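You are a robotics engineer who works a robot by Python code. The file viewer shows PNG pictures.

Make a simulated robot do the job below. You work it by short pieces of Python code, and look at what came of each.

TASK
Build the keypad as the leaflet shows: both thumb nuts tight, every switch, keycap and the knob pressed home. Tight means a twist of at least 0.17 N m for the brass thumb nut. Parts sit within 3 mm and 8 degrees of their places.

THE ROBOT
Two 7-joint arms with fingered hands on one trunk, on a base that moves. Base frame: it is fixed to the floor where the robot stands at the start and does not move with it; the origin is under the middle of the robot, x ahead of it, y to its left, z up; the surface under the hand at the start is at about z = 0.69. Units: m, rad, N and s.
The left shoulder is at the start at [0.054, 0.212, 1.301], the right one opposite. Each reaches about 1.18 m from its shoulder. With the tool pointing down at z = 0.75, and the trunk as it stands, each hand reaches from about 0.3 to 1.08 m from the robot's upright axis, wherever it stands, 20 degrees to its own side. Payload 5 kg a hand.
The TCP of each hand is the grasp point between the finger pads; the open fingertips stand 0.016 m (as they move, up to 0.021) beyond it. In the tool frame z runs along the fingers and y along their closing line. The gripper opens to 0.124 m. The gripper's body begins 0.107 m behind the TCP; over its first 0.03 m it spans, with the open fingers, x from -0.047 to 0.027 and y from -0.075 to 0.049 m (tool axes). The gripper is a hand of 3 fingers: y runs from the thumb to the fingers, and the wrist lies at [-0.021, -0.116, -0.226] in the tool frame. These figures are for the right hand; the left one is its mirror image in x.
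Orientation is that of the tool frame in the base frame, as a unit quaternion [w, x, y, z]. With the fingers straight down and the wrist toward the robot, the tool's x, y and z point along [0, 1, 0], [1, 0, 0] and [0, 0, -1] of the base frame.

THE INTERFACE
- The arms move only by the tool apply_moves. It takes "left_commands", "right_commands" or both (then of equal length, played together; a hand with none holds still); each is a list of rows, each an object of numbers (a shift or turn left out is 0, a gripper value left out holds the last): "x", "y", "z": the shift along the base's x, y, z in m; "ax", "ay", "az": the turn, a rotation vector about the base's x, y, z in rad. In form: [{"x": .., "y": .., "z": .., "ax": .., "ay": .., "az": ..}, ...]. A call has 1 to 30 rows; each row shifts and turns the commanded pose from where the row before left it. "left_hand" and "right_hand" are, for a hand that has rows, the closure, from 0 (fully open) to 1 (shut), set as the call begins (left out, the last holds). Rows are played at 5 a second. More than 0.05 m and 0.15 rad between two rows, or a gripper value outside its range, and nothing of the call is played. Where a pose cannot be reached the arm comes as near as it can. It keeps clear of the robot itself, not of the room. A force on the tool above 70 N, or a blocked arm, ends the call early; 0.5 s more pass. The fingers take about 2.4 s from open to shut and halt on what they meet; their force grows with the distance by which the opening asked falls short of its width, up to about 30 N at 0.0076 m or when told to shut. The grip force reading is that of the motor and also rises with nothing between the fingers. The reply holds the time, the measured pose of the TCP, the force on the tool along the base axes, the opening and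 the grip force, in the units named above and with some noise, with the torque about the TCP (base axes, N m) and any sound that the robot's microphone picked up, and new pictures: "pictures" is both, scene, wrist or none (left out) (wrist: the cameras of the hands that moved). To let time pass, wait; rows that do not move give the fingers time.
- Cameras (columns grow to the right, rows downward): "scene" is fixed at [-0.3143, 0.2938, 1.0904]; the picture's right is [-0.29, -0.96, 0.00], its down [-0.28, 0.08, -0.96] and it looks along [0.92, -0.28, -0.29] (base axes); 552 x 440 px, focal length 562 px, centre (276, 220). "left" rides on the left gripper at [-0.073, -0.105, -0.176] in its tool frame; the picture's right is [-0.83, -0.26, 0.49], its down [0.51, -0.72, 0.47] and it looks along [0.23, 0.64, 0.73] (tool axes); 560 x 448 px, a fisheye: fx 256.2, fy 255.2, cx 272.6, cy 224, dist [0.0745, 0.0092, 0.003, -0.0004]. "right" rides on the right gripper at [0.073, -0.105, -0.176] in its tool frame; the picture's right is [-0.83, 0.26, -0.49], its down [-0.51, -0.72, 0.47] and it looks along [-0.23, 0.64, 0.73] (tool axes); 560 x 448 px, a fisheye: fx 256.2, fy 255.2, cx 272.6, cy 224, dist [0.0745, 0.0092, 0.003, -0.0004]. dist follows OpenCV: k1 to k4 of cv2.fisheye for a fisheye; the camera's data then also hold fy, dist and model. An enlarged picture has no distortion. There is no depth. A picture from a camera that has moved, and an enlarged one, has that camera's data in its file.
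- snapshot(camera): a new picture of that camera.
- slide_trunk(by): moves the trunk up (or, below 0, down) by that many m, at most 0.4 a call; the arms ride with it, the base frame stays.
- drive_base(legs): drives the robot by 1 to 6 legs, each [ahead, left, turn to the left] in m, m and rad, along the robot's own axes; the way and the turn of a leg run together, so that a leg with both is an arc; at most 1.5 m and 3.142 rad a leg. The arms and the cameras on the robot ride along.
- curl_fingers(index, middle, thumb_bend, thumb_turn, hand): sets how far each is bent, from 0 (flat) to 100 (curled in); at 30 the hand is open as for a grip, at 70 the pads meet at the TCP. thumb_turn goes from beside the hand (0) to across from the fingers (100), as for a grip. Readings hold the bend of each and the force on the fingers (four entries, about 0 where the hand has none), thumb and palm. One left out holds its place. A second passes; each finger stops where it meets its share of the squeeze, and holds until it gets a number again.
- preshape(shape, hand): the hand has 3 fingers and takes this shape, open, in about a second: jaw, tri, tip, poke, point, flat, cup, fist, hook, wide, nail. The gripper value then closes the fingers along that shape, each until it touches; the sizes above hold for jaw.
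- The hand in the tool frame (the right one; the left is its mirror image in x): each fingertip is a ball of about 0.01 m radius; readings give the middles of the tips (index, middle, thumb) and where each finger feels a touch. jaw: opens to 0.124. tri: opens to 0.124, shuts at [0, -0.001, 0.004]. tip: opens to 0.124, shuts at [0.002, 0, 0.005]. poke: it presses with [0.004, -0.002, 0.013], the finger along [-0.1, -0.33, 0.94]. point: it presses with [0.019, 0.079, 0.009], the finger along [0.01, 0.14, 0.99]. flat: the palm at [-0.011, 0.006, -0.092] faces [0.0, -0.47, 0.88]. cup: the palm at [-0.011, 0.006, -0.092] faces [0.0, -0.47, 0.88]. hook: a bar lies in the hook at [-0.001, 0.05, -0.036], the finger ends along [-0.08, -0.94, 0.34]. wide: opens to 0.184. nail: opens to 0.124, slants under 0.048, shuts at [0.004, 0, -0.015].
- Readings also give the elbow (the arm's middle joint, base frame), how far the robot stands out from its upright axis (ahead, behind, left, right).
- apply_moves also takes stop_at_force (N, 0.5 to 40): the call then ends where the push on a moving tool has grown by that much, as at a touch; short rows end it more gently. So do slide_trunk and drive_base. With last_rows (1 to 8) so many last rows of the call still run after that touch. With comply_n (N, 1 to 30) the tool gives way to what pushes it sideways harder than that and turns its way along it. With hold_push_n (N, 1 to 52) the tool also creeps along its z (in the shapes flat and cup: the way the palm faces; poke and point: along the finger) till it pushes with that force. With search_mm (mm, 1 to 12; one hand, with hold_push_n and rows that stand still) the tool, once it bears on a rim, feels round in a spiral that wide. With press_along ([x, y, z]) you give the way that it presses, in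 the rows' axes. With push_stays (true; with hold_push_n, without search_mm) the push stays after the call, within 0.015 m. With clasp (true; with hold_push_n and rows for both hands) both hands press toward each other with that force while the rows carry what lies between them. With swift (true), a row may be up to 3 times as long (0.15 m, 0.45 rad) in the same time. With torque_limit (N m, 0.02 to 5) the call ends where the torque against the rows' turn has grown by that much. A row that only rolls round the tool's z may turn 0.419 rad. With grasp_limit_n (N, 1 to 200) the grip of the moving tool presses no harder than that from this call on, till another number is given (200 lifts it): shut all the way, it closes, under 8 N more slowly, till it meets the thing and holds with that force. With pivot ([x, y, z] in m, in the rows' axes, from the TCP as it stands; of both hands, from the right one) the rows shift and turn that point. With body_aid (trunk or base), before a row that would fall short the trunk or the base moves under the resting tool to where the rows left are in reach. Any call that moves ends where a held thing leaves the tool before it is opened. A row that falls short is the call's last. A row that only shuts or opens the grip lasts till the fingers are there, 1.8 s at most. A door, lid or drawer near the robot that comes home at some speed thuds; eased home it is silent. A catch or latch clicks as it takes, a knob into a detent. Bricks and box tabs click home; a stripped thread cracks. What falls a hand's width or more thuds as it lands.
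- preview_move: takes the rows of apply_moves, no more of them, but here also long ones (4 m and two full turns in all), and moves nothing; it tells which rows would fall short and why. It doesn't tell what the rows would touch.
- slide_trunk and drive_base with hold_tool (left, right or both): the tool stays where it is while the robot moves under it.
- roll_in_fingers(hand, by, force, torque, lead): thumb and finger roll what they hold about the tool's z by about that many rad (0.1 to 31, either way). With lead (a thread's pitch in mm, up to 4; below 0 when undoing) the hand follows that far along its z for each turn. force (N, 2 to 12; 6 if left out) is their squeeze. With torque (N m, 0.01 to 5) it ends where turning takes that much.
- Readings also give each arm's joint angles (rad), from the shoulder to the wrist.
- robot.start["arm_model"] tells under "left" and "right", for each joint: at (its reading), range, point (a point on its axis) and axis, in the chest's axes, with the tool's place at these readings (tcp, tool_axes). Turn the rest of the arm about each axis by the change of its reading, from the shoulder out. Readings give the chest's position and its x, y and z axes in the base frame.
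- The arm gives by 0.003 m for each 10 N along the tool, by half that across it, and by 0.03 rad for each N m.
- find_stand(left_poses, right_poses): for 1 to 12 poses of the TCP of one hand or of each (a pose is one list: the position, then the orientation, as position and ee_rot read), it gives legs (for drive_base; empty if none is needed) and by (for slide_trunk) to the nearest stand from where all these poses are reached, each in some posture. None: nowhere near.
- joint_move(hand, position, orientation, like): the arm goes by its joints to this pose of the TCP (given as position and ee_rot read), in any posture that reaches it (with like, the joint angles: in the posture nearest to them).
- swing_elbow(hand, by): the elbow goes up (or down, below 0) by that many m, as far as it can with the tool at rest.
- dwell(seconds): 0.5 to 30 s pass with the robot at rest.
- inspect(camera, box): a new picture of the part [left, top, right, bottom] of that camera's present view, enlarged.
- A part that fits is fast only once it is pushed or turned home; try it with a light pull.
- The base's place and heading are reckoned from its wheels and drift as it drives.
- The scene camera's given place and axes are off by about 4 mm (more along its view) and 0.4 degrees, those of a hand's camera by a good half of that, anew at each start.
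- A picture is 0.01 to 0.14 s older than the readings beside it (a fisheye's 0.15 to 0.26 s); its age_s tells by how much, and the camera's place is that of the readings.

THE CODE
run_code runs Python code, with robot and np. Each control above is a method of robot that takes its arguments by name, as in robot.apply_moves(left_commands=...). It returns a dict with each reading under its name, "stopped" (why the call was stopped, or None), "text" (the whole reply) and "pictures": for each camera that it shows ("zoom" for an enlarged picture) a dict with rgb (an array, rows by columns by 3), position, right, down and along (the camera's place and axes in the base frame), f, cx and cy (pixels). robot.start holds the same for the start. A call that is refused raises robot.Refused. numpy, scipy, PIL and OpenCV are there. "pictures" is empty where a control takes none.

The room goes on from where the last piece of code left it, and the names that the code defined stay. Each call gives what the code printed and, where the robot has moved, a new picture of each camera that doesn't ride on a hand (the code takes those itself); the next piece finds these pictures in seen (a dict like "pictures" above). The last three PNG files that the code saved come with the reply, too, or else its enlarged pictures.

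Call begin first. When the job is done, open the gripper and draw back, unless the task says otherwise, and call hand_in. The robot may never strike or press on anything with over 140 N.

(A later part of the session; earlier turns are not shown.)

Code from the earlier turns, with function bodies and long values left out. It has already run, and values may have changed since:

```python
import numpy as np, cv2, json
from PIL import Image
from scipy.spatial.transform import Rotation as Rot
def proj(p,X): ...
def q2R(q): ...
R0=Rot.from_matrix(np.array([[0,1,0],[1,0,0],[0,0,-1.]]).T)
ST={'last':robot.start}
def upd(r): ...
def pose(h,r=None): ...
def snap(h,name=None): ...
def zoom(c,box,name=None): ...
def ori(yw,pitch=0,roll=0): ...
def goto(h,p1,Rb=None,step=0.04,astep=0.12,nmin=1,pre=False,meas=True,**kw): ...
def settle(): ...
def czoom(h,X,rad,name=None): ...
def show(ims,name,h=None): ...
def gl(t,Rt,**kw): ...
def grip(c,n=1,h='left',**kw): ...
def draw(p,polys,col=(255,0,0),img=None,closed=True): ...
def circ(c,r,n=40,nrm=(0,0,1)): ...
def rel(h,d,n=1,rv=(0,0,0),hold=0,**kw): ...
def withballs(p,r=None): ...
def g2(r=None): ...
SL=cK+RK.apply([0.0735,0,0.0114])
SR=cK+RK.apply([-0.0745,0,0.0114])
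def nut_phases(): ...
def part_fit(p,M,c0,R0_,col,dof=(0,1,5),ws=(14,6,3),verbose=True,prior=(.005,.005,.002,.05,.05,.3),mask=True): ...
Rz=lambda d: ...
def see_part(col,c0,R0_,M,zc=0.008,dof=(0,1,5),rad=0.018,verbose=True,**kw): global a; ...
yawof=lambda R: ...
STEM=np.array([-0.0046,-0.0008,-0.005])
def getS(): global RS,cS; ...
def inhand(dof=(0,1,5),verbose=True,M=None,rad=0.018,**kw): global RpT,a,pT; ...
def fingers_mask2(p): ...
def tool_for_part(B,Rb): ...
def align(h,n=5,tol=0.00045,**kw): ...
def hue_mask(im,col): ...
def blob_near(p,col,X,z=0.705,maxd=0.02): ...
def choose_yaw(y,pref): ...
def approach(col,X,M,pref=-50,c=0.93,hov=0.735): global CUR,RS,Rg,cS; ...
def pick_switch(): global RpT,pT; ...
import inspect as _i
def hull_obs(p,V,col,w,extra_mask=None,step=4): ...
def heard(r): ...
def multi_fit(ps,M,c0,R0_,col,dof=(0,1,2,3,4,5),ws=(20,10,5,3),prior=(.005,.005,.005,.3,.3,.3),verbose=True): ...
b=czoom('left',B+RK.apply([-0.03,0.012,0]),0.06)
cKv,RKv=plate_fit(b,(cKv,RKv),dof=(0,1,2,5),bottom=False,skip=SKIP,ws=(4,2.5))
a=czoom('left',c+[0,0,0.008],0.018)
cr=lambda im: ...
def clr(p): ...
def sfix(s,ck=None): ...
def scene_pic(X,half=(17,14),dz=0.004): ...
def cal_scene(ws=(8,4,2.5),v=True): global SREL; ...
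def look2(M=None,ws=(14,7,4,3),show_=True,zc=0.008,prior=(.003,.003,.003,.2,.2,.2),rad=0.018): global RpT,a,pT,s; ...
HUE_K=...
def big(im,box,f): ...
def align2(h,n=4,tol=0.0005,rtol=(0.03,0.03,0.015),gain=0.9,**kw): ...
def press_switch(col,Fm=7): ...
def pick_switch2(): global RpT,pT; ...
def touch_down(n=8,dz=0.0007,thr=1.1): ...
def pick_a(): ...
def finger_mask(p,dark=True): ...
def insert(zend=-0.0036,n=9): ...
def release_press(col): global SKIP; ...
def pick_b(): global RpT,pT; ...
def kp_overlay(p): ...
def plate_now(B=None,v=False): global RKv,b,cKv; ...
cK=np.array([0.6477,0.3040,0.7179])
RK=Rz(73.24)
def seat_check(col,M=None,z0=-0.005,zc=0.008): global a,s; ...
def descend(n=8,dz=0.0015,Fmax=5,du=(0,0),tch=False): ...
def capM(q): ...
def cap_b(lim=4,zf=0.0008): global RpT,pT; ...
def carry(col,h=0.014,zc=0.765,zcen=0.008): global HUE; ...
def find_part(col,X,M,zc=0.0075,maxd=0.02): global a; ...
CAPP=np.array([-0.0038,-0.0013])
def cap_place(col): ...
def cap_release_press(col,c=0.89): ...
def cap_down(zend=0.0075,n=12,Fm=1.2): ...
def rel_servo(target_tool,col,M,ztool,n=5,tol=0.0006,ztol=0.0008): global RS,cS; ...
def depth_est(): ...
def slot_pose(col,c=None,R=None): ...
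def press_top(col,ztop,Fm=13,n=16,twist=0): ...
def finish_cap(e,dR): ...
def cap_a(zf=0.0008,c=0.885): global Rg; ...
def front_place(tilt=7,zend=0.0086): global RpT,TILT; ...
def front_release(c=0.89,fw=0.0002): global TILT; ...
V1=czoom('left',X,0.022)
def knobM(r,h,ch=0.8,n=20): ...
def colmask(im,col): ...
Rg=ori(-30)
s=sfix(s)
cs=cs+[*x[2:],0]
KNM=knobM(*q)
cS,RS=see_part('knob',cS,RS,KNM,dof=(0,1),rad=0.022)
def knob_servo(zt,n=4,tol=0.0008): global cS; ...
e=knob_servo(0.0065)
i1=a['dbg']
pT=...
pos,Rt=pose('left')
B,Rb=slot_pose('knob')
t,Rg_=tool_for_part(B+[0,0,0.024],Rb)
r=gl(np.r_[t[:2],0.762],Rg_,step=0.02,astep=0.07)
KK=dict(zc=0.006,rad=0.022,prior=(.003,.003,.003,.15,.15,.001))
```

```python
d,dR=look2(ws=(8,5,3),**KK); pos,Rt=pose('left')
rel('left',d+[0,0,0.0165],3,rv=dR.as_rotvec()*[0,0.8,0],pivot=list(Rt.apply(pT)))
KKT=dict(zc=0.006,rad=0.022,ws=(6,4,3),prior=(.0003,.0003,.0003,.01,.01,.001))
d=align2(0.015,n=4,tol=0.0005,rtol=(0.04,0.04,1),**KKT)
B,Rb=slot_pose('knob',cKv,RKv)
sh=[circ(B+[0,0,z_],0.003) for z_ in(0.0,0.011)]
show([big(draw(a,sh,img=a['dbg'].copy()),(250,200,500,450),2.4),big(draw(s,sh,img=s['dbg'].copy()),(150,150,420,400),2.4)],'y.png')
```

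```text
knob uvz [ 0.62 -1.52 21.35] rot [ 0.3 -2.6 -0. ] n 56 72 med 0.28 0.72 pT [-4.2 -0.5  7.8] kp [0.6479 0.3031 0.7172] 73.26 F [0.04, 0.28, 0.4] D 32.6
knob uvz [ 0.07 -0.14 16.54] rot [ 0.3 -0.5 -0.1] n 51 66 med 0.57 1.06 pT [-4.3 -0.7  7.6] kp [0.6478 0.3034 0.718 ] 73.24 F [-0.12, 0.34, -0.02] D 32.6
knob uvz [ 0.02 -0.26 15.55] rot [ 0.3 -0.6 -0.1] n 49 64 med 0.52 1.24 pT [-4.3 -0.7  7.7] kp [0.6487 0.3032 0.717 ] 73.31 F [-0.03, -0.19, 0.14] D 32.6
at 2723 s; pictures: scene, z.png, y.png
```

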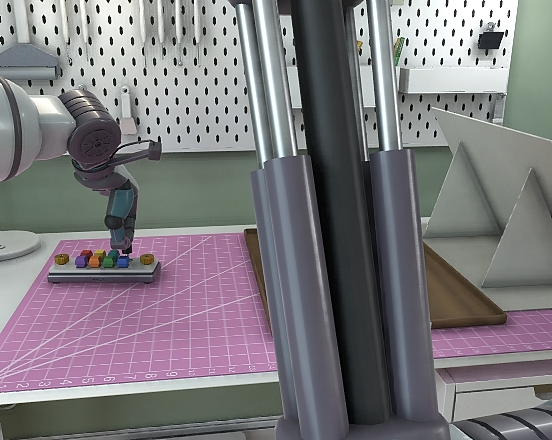

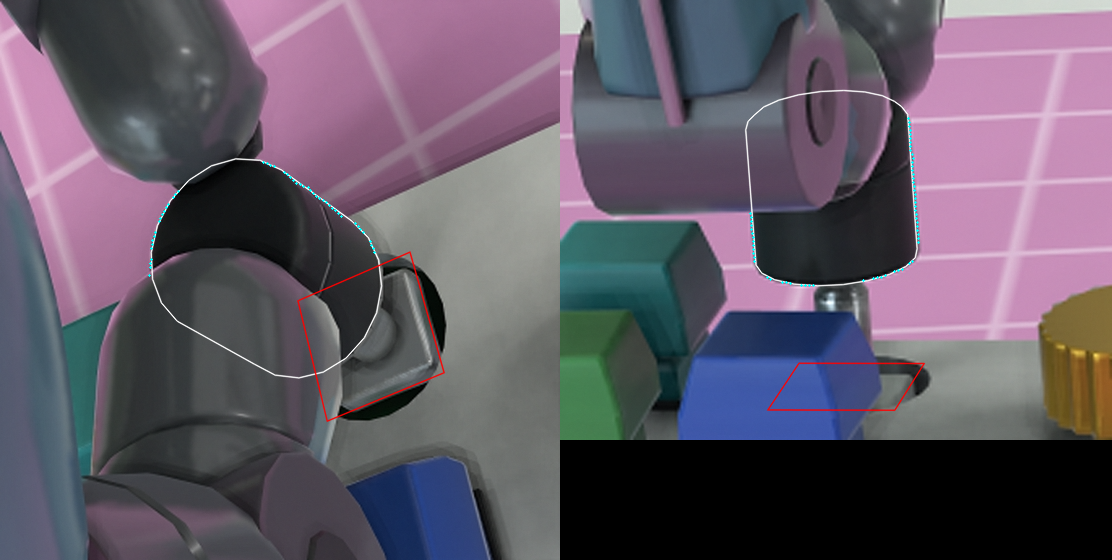

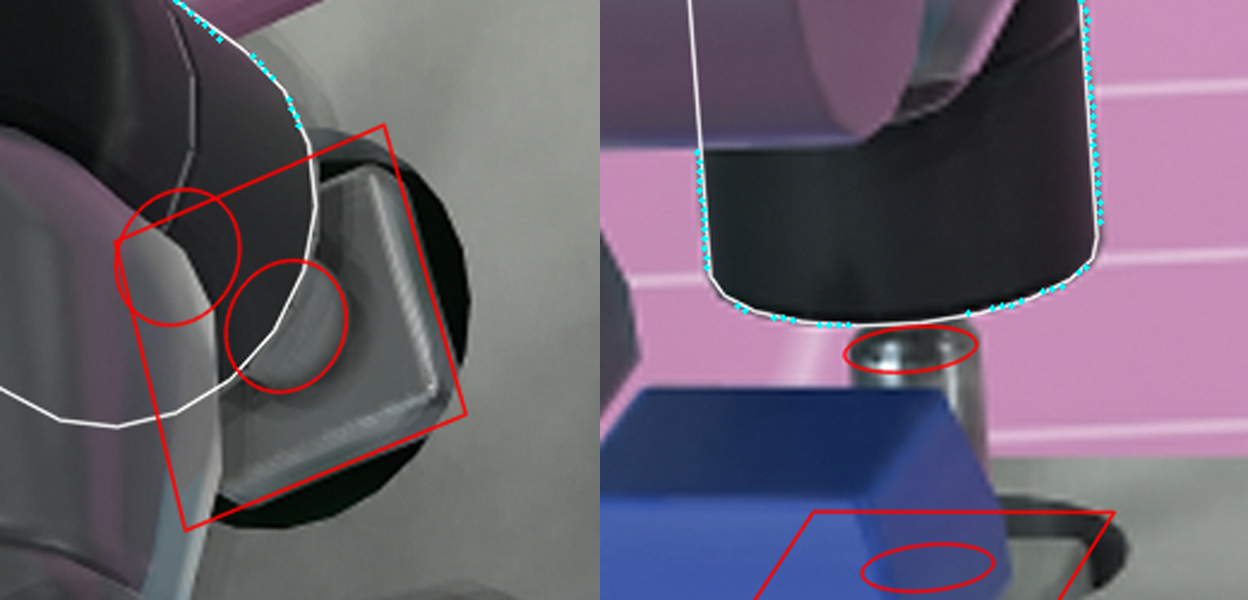

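```python
def knob_down(zend=0.0055,n=12,Fm=1.1):
    for i in range(n):
        d,dR=look2(**KKT); z=-d[2]; rv=dR.as_rotvec(); F=ST['last']['left_mean force']
        if z<zend: return 'low'
        if np.abs(F).max()>Fm: return 'force'
        if np.abs(d[:2]).max()>0.002 or np.abs(rv).max()>0.12 or a['n']<20: return 'doubt'
        d=d+RK.apply([-0.00015,0,0]); lat=np.where(np.abs(d[:2])>0.0005,d[:2]*0.7,0)
        dz=0.0014 if (np.abs(d[:2]).max()<0.0009 or z>0.014) else 0
        r=rel('left',[lat[0],lat[1],-dz],1,hold=1); print('   ',r['left_wrist_force'],heard(r))
    return 'n'
print(knob_down()); print(ST['last'].get('left_touch'),ST['last']['left_finger forces'])
```

```text
knob uvz [-0.09 -0.24 15.56] rot [ 0.1 -0.8 -0.1] n 40 64 med 0.54 0.96 pT [-4.4 -0.7  7.6] kp [0.6487 0.3032 0.717 ] 73.31 F [-0.34, -0.16, -0.28] D 32.6
    [-0.8, 1.1, -0.4] 
knob uvz [-0.06 -0.28 14.25] rot [ 0.1 -0.9 -0.1] n 47 66 med 0.48 0.96 pT [-4.3 -0.7  7.6] kp [0.6475 0.3048 0.7174] 73.32 F [-0.21, 0.25, -0.21] D 32.6
    [0.7, 0.2, 0.7] 
knob uvz [-0.03 -0.3  13.16] rot [ 0.2 -0.9 -0.1] n 44 68 med 0.49 1.23 pT [-4.3 -0.6  7.7] kp [0.6475 0.3042 0.7178] 73.30 F [0.24, 0.31, 0.23] D 32.6
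    [0.6, 0.4, -0.5] 
knob uvz [-0.05 -0.23 12.22] rot [ 0.4 -1.  -0.1] n 45 58 med 0.56 1.28 pT [-4.3 -0.7  7.6] kp [0.6483 0.3044 0.7168] 73.30 F [-0.26, -0.15, -0.37] D 32.6
  ! stopped in row 2 (left hand): the held thing left the tool; the commanded pose is now the measured one
    [-0.3, 0.2, 0.7] 
knob uvz [ 0.38 -0.3  10.93] rot [-0.2 -0.9 -0.1] n 14 34 med 0.82 0.56 pT [-3.9 -0.7  7.4] kp [0.6476 0.3038 0.7184] 73.33 F [0.29, 0.06, 0.0] D 17.5
doubt
None [0.0, 0.1, 0.0, 0.1, 0.0, 0.0]
at 2728 s; pictures: scene, z.png
```

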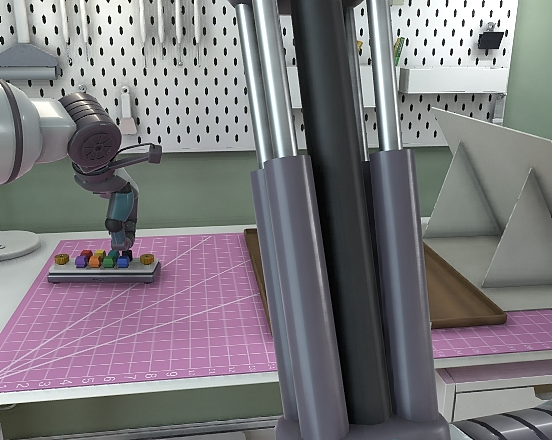

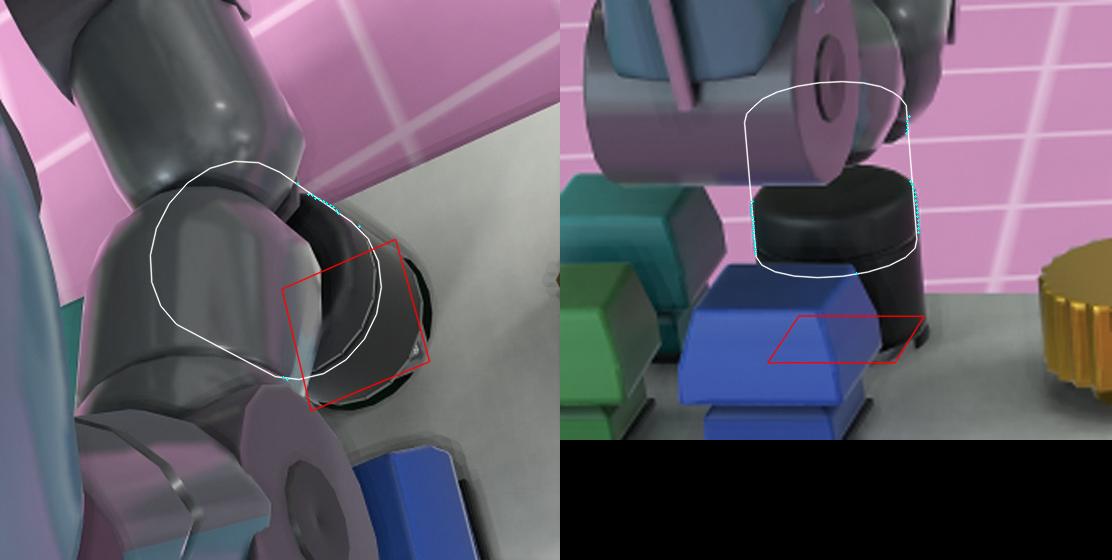

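```python
def knob_seat():
    global a,s
    settle(); plate_now(); B,Rb=slot_pose('knob',cKv,RKv); a=czoom('left',B+[0,0,0.009],0.024); withballs(a); s=scene_pic(B,dz=0.01)
    c,R=multi_fit([a,s],KNM,B+[0,0,0.001],Rb,'knob',dof=(2,),ws=(18,8,4),verbose=False,prior=(1,1,.01,1,1,1)); z1=(c-B)[2]
    c,R=multi_fit([a,s],KNM,c,R,'knob',dof=(0,1,2,3,4),ws=(5,3),verbose=False,prior=(.001,.001,.002,.05,.05,.1))
    print('knob z only %.2f'%(z1*1e3),(RKv.inv().apply(c-B)*1000).round(2),np.degrees((R*Rb.inv()).as_rotvec()).round(1),a['n'],s['n'],'med %.2f %.2f'%(a['med'],s['med'])); show([a['dbg'],s['dbg']],'z.png'); return c-B
rel('left',RK.apply([0.018,0,0.006]),3,hold=1); e=knob_seat()
```

```text
knob z only 1.16 [-0.05 -0.04  1.18] [-1.5  1.4  0. ] 53 72 med 0.57 0.67
at 2730 s; pictures: scene, z.png
```

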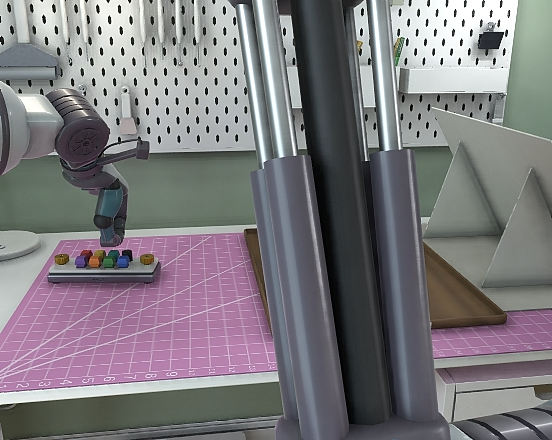

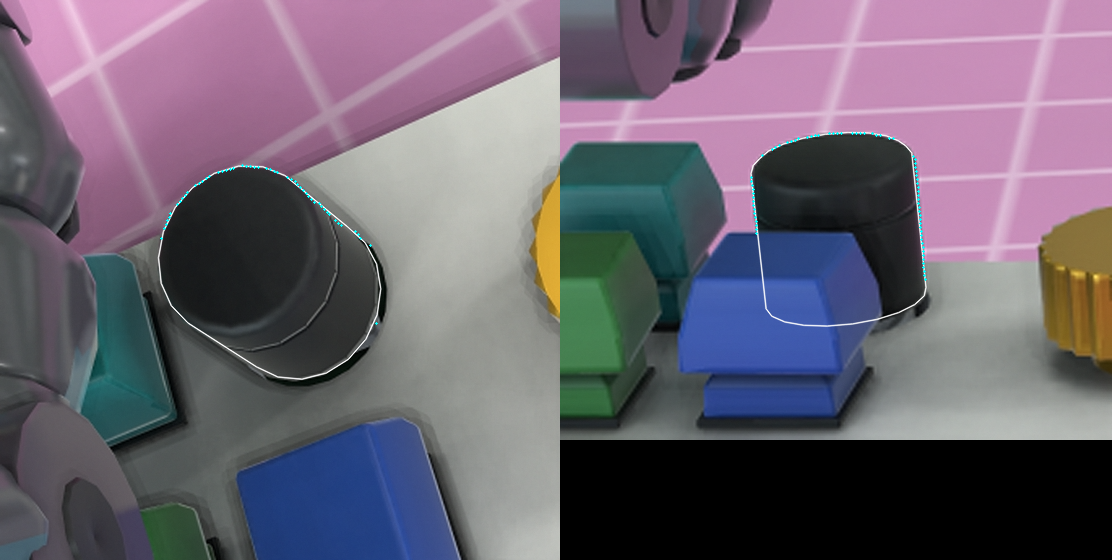

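```python
def press_top(col,ztop,Fm=13,n=16,pitch=0):
    pos,Rt=pose('left'); zc=cK[2]+ztop-0.0055
    if pos[2]<zc+0.005: rel('left',[0,0,zc+0.006-pos[2]],3)
    grip(1.0,2,grasp_limit_n=3)
    B,Rb=slot_pose(col); Rg_=ori(yawof(RK)-90,pitch); SP=np.array([STEM[0],STEM[1],-0.0055]); t=B+[0,0,ztop+0.006]-Rg_.apply(SP)
    goto('left',t,Rg_,step=0.006,astep=0.06); settle(); plate_now(); B,Rb=slot_pose(col,cKv,RKv)
    e=(B-b['tcp']-b['Rt'].apply(SP))[:2]; print('off',(e*1000).round(1))
    if np.abs(e).max()>0.0008: rel('left',[e[0],e[1],0],1)
    r=rel('left',[0,0,-0.003],2)
    r=descend(n,dz=0.001,Fmax=Fm,tch=True); ok='snap' in heard(r) or 'click' in heard(r)
    if ok: r=descend(1,dz=0.0004,Fmax=Fm)
    rel('left',[0,0,0.014],3); return ok
print(press_top('knob',0.0182,Fm=14,pitch=-5)); rel('left',RK.apply([0.018,0,0.003]),3,hold=1); e=knob_seat()
```

```text
off [-0.2  0.1]
z 0.7335 D 17.5 F [-0.01, 0.0, 0.36] ff 0.1 0.0  None
z 0.7312 D 17.5 F [0.28, 0.43, 0.21] ff 0.0 0.1  None
z 0.7320 D 17.5 F [0.58, -0.72, 1.63] ff 0.0 0.0  None
z 0.7318 D 17.4 F [0.91, -0.14, 2.41] ff 0.1 0.1  None
  ! heard: snap
z 0.7311 D 17.5 F [0.26, 1.34, 5.74] ff 9.4 0.1 heard: snap [[-0.0071, 0.0046, -0.0103], None, None]
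z 0.7311 D 17.5 F [0.84, 0.88, 5.61] ff 9.2 0.0  
True
knob z only 1.74 [-0.51  0.25  1.88] [-1.3  2.5  0. ] 55 73 med 0.79 0.64
at 2739 s; pictures: scene, z.png
```

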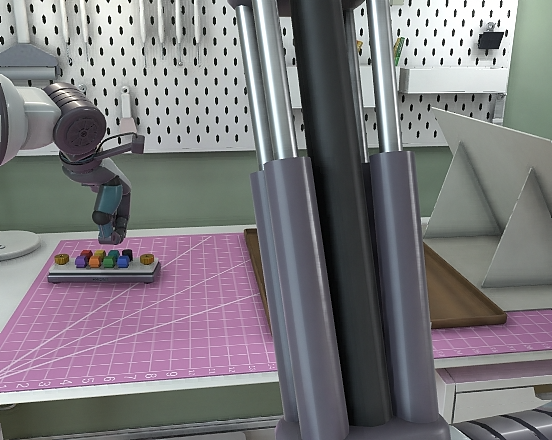

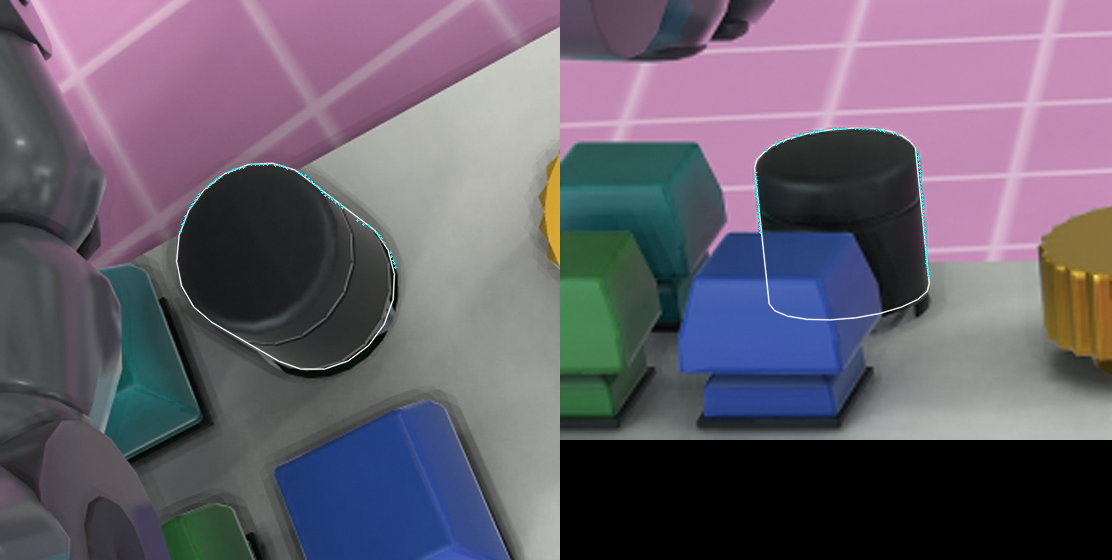

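```python
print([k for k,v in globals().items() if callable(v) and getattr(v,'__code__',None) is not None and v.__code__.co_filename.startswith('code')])
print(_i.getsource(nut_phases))
grip(0.8,1,grasp_limit_n=200)
t=cK+RK.apply([0.125,0.0,0]); t[2]=0.775; pos,Rt=pose('left'); rel('left',[0,0,0.775-pos[2]],3); r=gl(t,ori(-12)); settle()
w=czoom('left',cK,0.105); show([w],'z.png'); print(r['left_elbow'])
```

```text
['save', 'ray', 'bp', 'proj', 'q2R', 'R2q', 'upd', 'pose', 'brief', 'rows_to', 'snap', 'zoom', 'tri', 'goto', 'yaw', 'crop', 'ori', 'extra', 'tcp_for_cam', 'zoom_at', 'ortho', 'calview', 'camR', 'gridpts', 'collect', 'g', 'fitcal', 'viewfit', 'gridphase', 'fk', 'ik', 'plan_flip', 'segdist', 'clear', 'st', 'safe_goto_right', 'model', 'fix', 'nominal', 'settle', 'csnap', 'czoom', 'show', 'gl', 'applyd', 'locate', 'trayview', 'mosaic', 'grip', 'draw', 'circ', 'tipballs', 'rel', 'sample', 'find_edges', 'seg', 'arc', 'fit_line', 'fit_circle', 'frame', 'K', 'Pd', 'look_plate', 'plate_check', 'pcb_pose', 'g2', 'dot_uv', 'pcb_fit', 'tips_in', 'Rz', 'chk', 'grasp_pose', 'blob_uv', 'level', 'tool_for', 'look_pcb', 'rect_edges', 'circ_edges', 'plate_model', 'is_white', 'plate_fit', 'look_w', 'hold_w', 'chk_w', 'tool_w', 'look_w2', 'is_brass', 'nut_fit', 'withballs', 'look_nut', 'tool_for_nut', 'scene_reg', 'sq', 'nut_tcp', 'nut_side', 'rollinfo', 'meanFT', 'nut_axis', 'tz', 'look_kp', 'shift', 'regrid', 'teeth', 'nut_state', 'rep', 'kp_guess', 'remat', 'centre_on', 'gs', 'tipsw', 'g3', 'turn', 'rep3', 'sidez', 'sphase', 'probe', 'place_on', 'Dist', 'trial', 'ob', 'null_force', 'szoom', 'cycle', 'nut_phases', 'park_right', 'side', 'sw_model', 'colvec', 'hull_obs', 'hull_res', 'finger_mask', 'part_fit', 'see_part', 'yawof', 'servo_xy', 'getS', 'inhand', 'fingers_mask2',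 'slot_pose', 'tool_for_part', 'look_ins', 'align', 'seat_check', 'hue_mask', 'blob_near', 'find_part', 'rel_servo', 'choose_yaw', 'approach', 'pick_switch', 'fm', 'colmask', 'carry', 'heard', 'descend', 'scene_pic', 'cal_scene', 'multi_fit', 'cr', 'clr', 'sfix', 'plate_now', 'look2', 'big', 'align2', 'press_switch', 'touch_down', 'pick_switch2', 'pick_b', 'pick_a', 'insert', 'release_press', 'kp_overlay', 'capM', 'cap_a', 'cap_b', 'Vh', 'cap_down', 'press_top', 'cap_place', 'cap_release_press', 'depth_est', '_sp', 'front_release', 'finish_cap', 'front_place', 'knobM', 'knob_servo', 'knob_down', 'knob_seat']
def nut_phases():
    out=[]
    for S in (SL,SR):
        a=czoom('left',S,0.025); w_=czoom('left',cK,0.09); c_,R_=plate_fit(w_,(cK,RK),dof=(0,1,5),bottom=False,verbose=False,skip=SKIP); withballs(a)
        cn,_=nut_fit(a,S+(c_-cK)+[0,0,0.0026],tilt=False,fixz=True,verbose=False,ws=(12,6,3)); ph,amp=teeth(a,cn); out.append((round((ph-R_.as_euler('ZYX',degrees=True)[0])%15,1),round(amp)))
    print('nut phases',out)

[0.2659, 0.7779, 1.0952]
at 2744 s; pictures: scene, z.png
```

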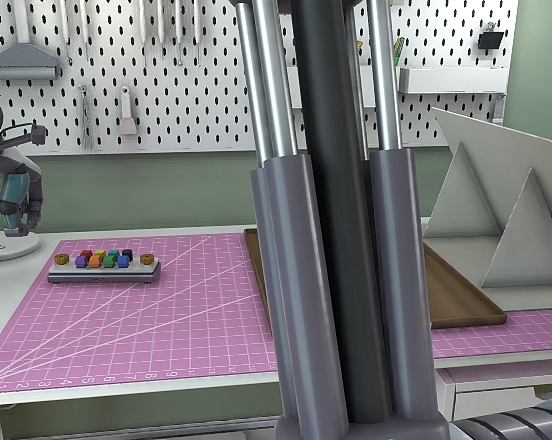

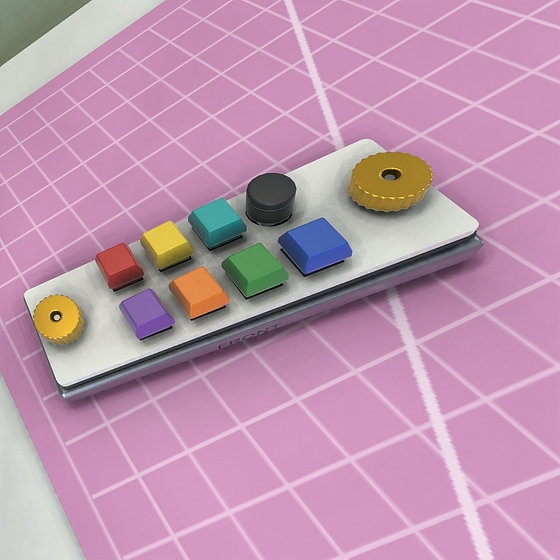

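```python
print(SL,SR,cK+RK.apply([0.074,0,0]),cK+RK.apply([-0.074,0,0]))
nut_phases()
s0=robot.start['pictures']['scene']; s1=snap('scene')
show([np.vstack([big(p['rgb'],(0,215,260,330),4) for p in(s0,s1)])],'y.png')
Image.fromarray(np.hstack([s0['rgb'],s1['rgb']])).save('x.png')
```

```text
[0.6683 0.3745 0.7296] [0.6253 0.2328 0.7296] [0.669  0.3749 0.7179] [0.6264 0.2331 0.7179]
nut phases [(np.float64(6.5), 32), (np.float64(11.8), 59)]
at 2744 s; pictures: y.png, x.png
```

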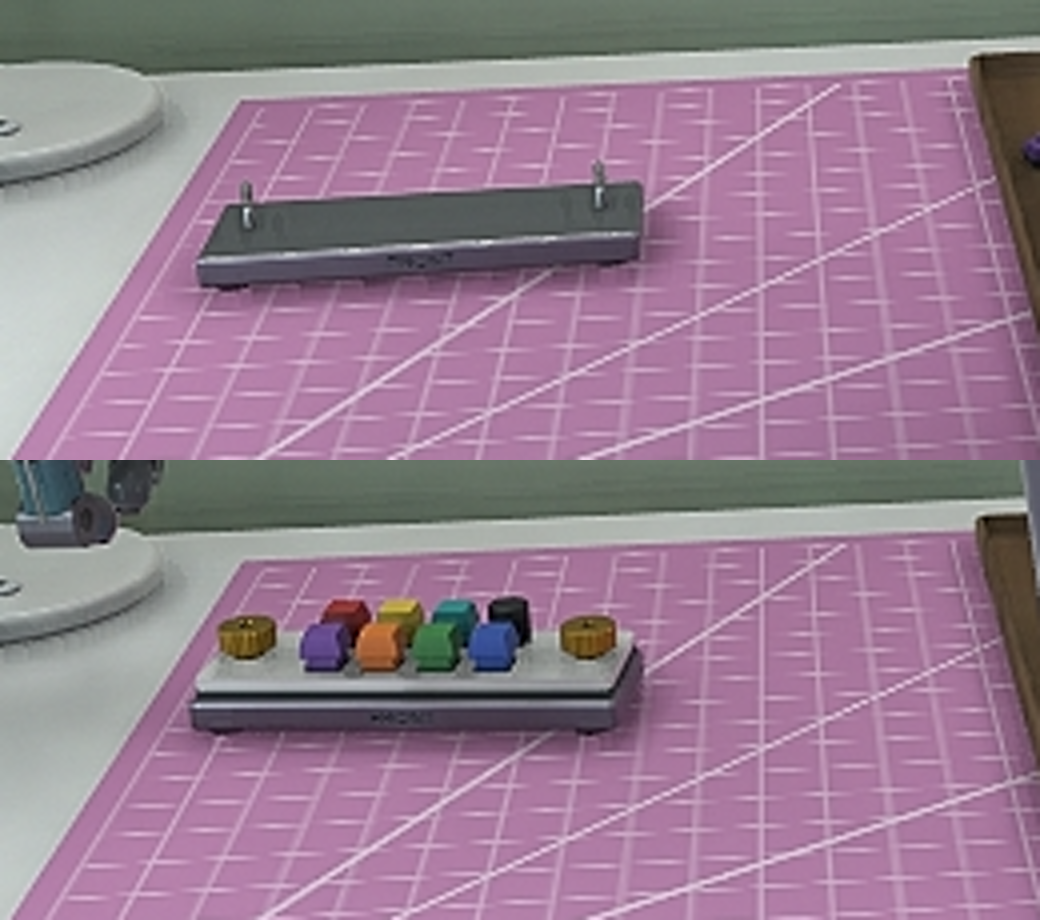

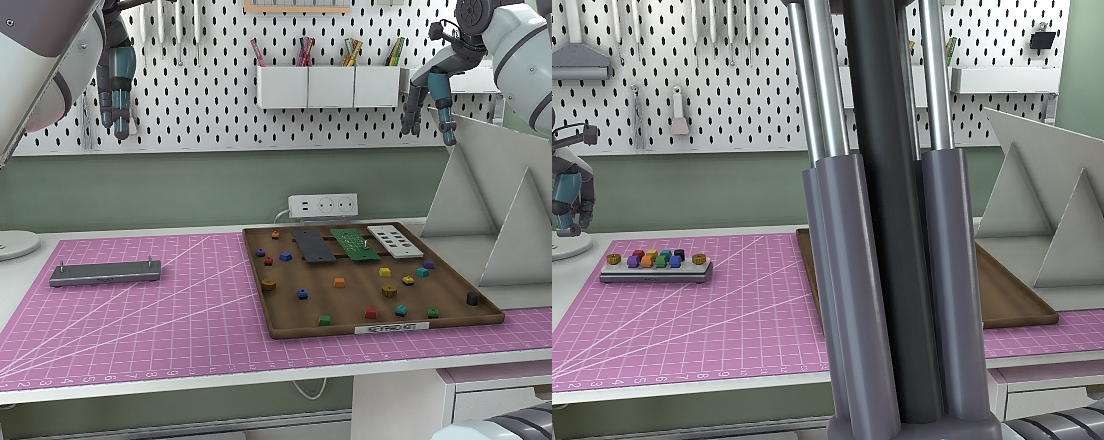

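```python
r=goto('left',np.array([0.60,0.38,0.83]),ori(-12),step=0.025,stop_at_force=8); print(r['stopped'],r['left_elbow'])
goto('left',np.array([0.45,0.33,0.87]),ori(-12),step=0.025,pre=True)
r=goto('left',np.array([0.45,0.33,0.87]),ori(-12),step=0.025,stop_at_force=8); print(r['stopped'],r['left_elbow'],r['left_wrist_force'])
r=upd(robot.preshape(shape='jaw',hand='left')); r=grip(0.0,3,grasp_limit_n=200); print(r['left_position'],r.get('left_opening'),r['left_wrist_force'])
print(r['right_position'],(q2R(r['right_ee_rot'])*R0.inv()).as_euler('ZYX',degrees=True).round(0),r['right_elbow'],r.get('right_opening'))
show([snap('right'),snap('left')],'z.png')
```

```text
None [0.2562, 0.7942, 1.1023]
every row is in reach
left fingertips at the last pose, as now bent (base frame): [[0.473, 0.323, 0.884], [0.45, 0.344, 0.926], [0.429, 0.333, 0.885]]
None [0.2269, 0.8017, 1.0942] [0.1, -0.9, -0.4]
[0.4548, 0.33, 0.8713] None [0.7, 0.4, -1.0]
[0.1613, -0.2986, 0.7454] [-22.  25.  -0.] [-0.2845, -0.3001, 1.1092] None
at 2757 s; pictures: scene, z.png
```

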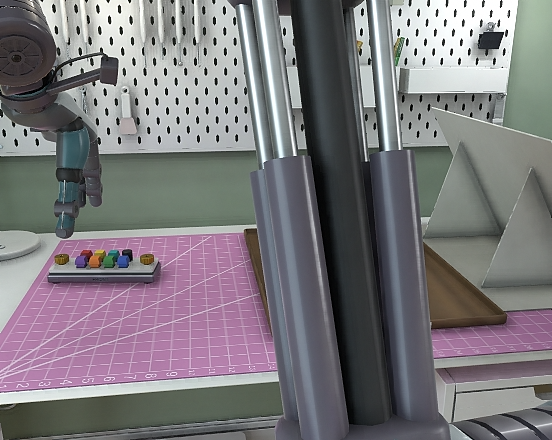

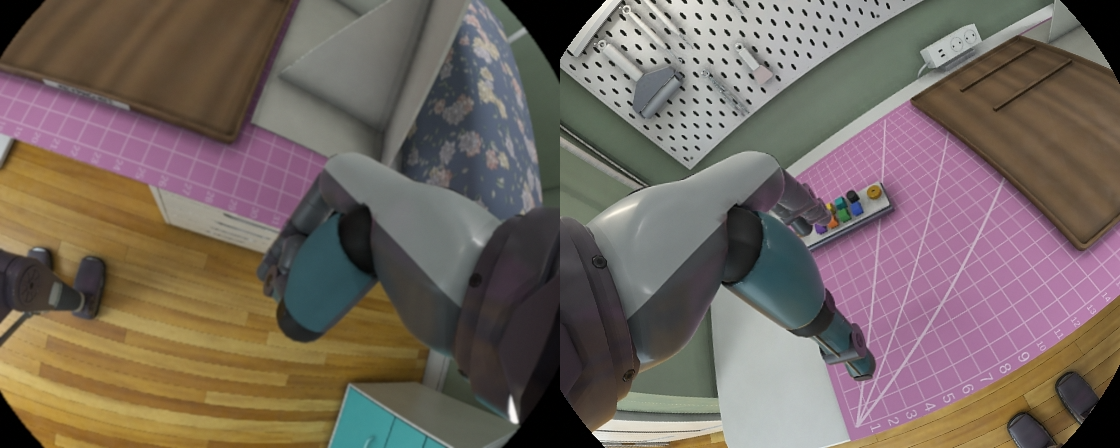

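```python
r=upd(robot.preshape(shape='jaw',hand='right')); print(r['stopped'],r['right_wrist_force'],r['right_fingertips'])
r=upd(robot.dwell(seconds=3)); print(r['text'][:900])
u=proj(sfix(dict(seen['scene'])),cK)[0]; s=zoom('scene',[u[0]-65,u[1]-45,u[0]+65,u[1]+35]); w=czoom('left',cK+RK.apply([-0.01,0,0]),0.095); show([s,w],'z.png')
```

```text
None [0.7, 0.4, 0.1] [[0.0077, 0.0661, 0.0062], [-0.0167, 0.063, 0.0045], [0.001, -0.0673, 0.0031]]
time_s: 2761.2
left_position: [0.4548, 0.3299, 0.8713]
left_ee_rot: [-0.001, 0.777, 0.629, -0.002]
left_wrist_force: [-1.0, -0.6, 0.0]
left_mean force: [0.03, 0.05, -0.17]
left_ft_torque: [0.01, -0.04, -0.03]
left_finger_gap: 0.119
left_grasp_force: 0.0
left_shape: jaw
left_bend: [30.0, 30.0, 11.0, 97.0]
left_finger forces: [0.0, 0.1, 0.0, 0.0, 0.1, 0.0]
left_fingertips: [[-0.0084, 0.0694, 0.0045], [0.016, 0.0722, 0.0049], [-0.0003, -0.0716, 0.0023]]
left_joint angles: [1.012, 1.042, -1.229, 2.503, 0.335, -1.372, 1.196]
left_elbow: [0.2269, 0.8017, 1.0942]
right_position: [0.1613, -0.2987, 0.7454]
right_ee_rot: [-0.179, 0.81, 0.545, -0.122]
right_wrist_force: [0.5, 0.0, 0.2]
right_mean force: [0.04, 0.05, 0.11]
right_ft_torque: [-0.02, 0.0, 0.02]
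right_finger_gap: 0.1162
right_grasp_force: 0.0
right_shape: jaw
right_bend: [32.0, 30.0, 34.0, 97.0]
right_finger forces: [0.0, 0.0, 0.1, 0.0,
at 2763 s; pictures: scene, z.png
```

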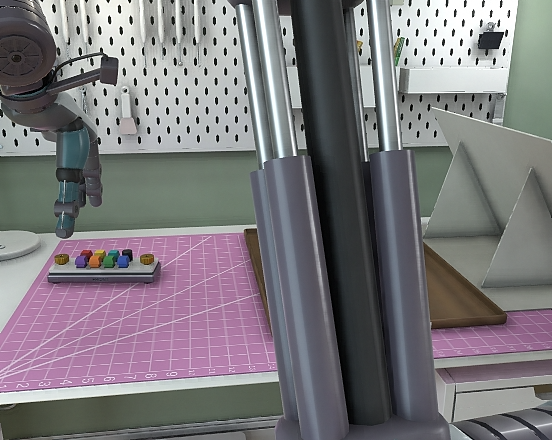

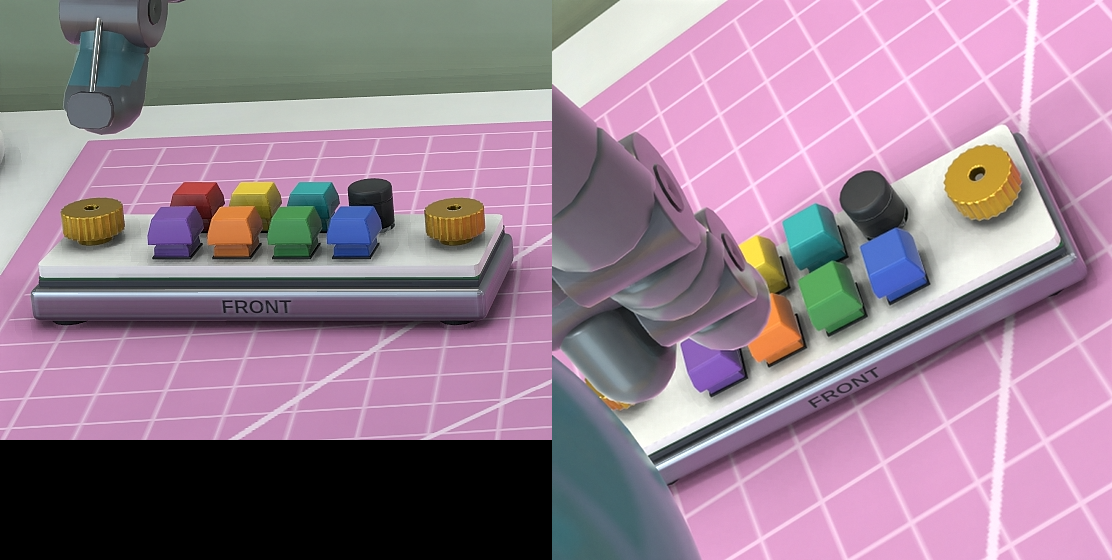

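Request:
hand_in()

```text
Handed in.
```

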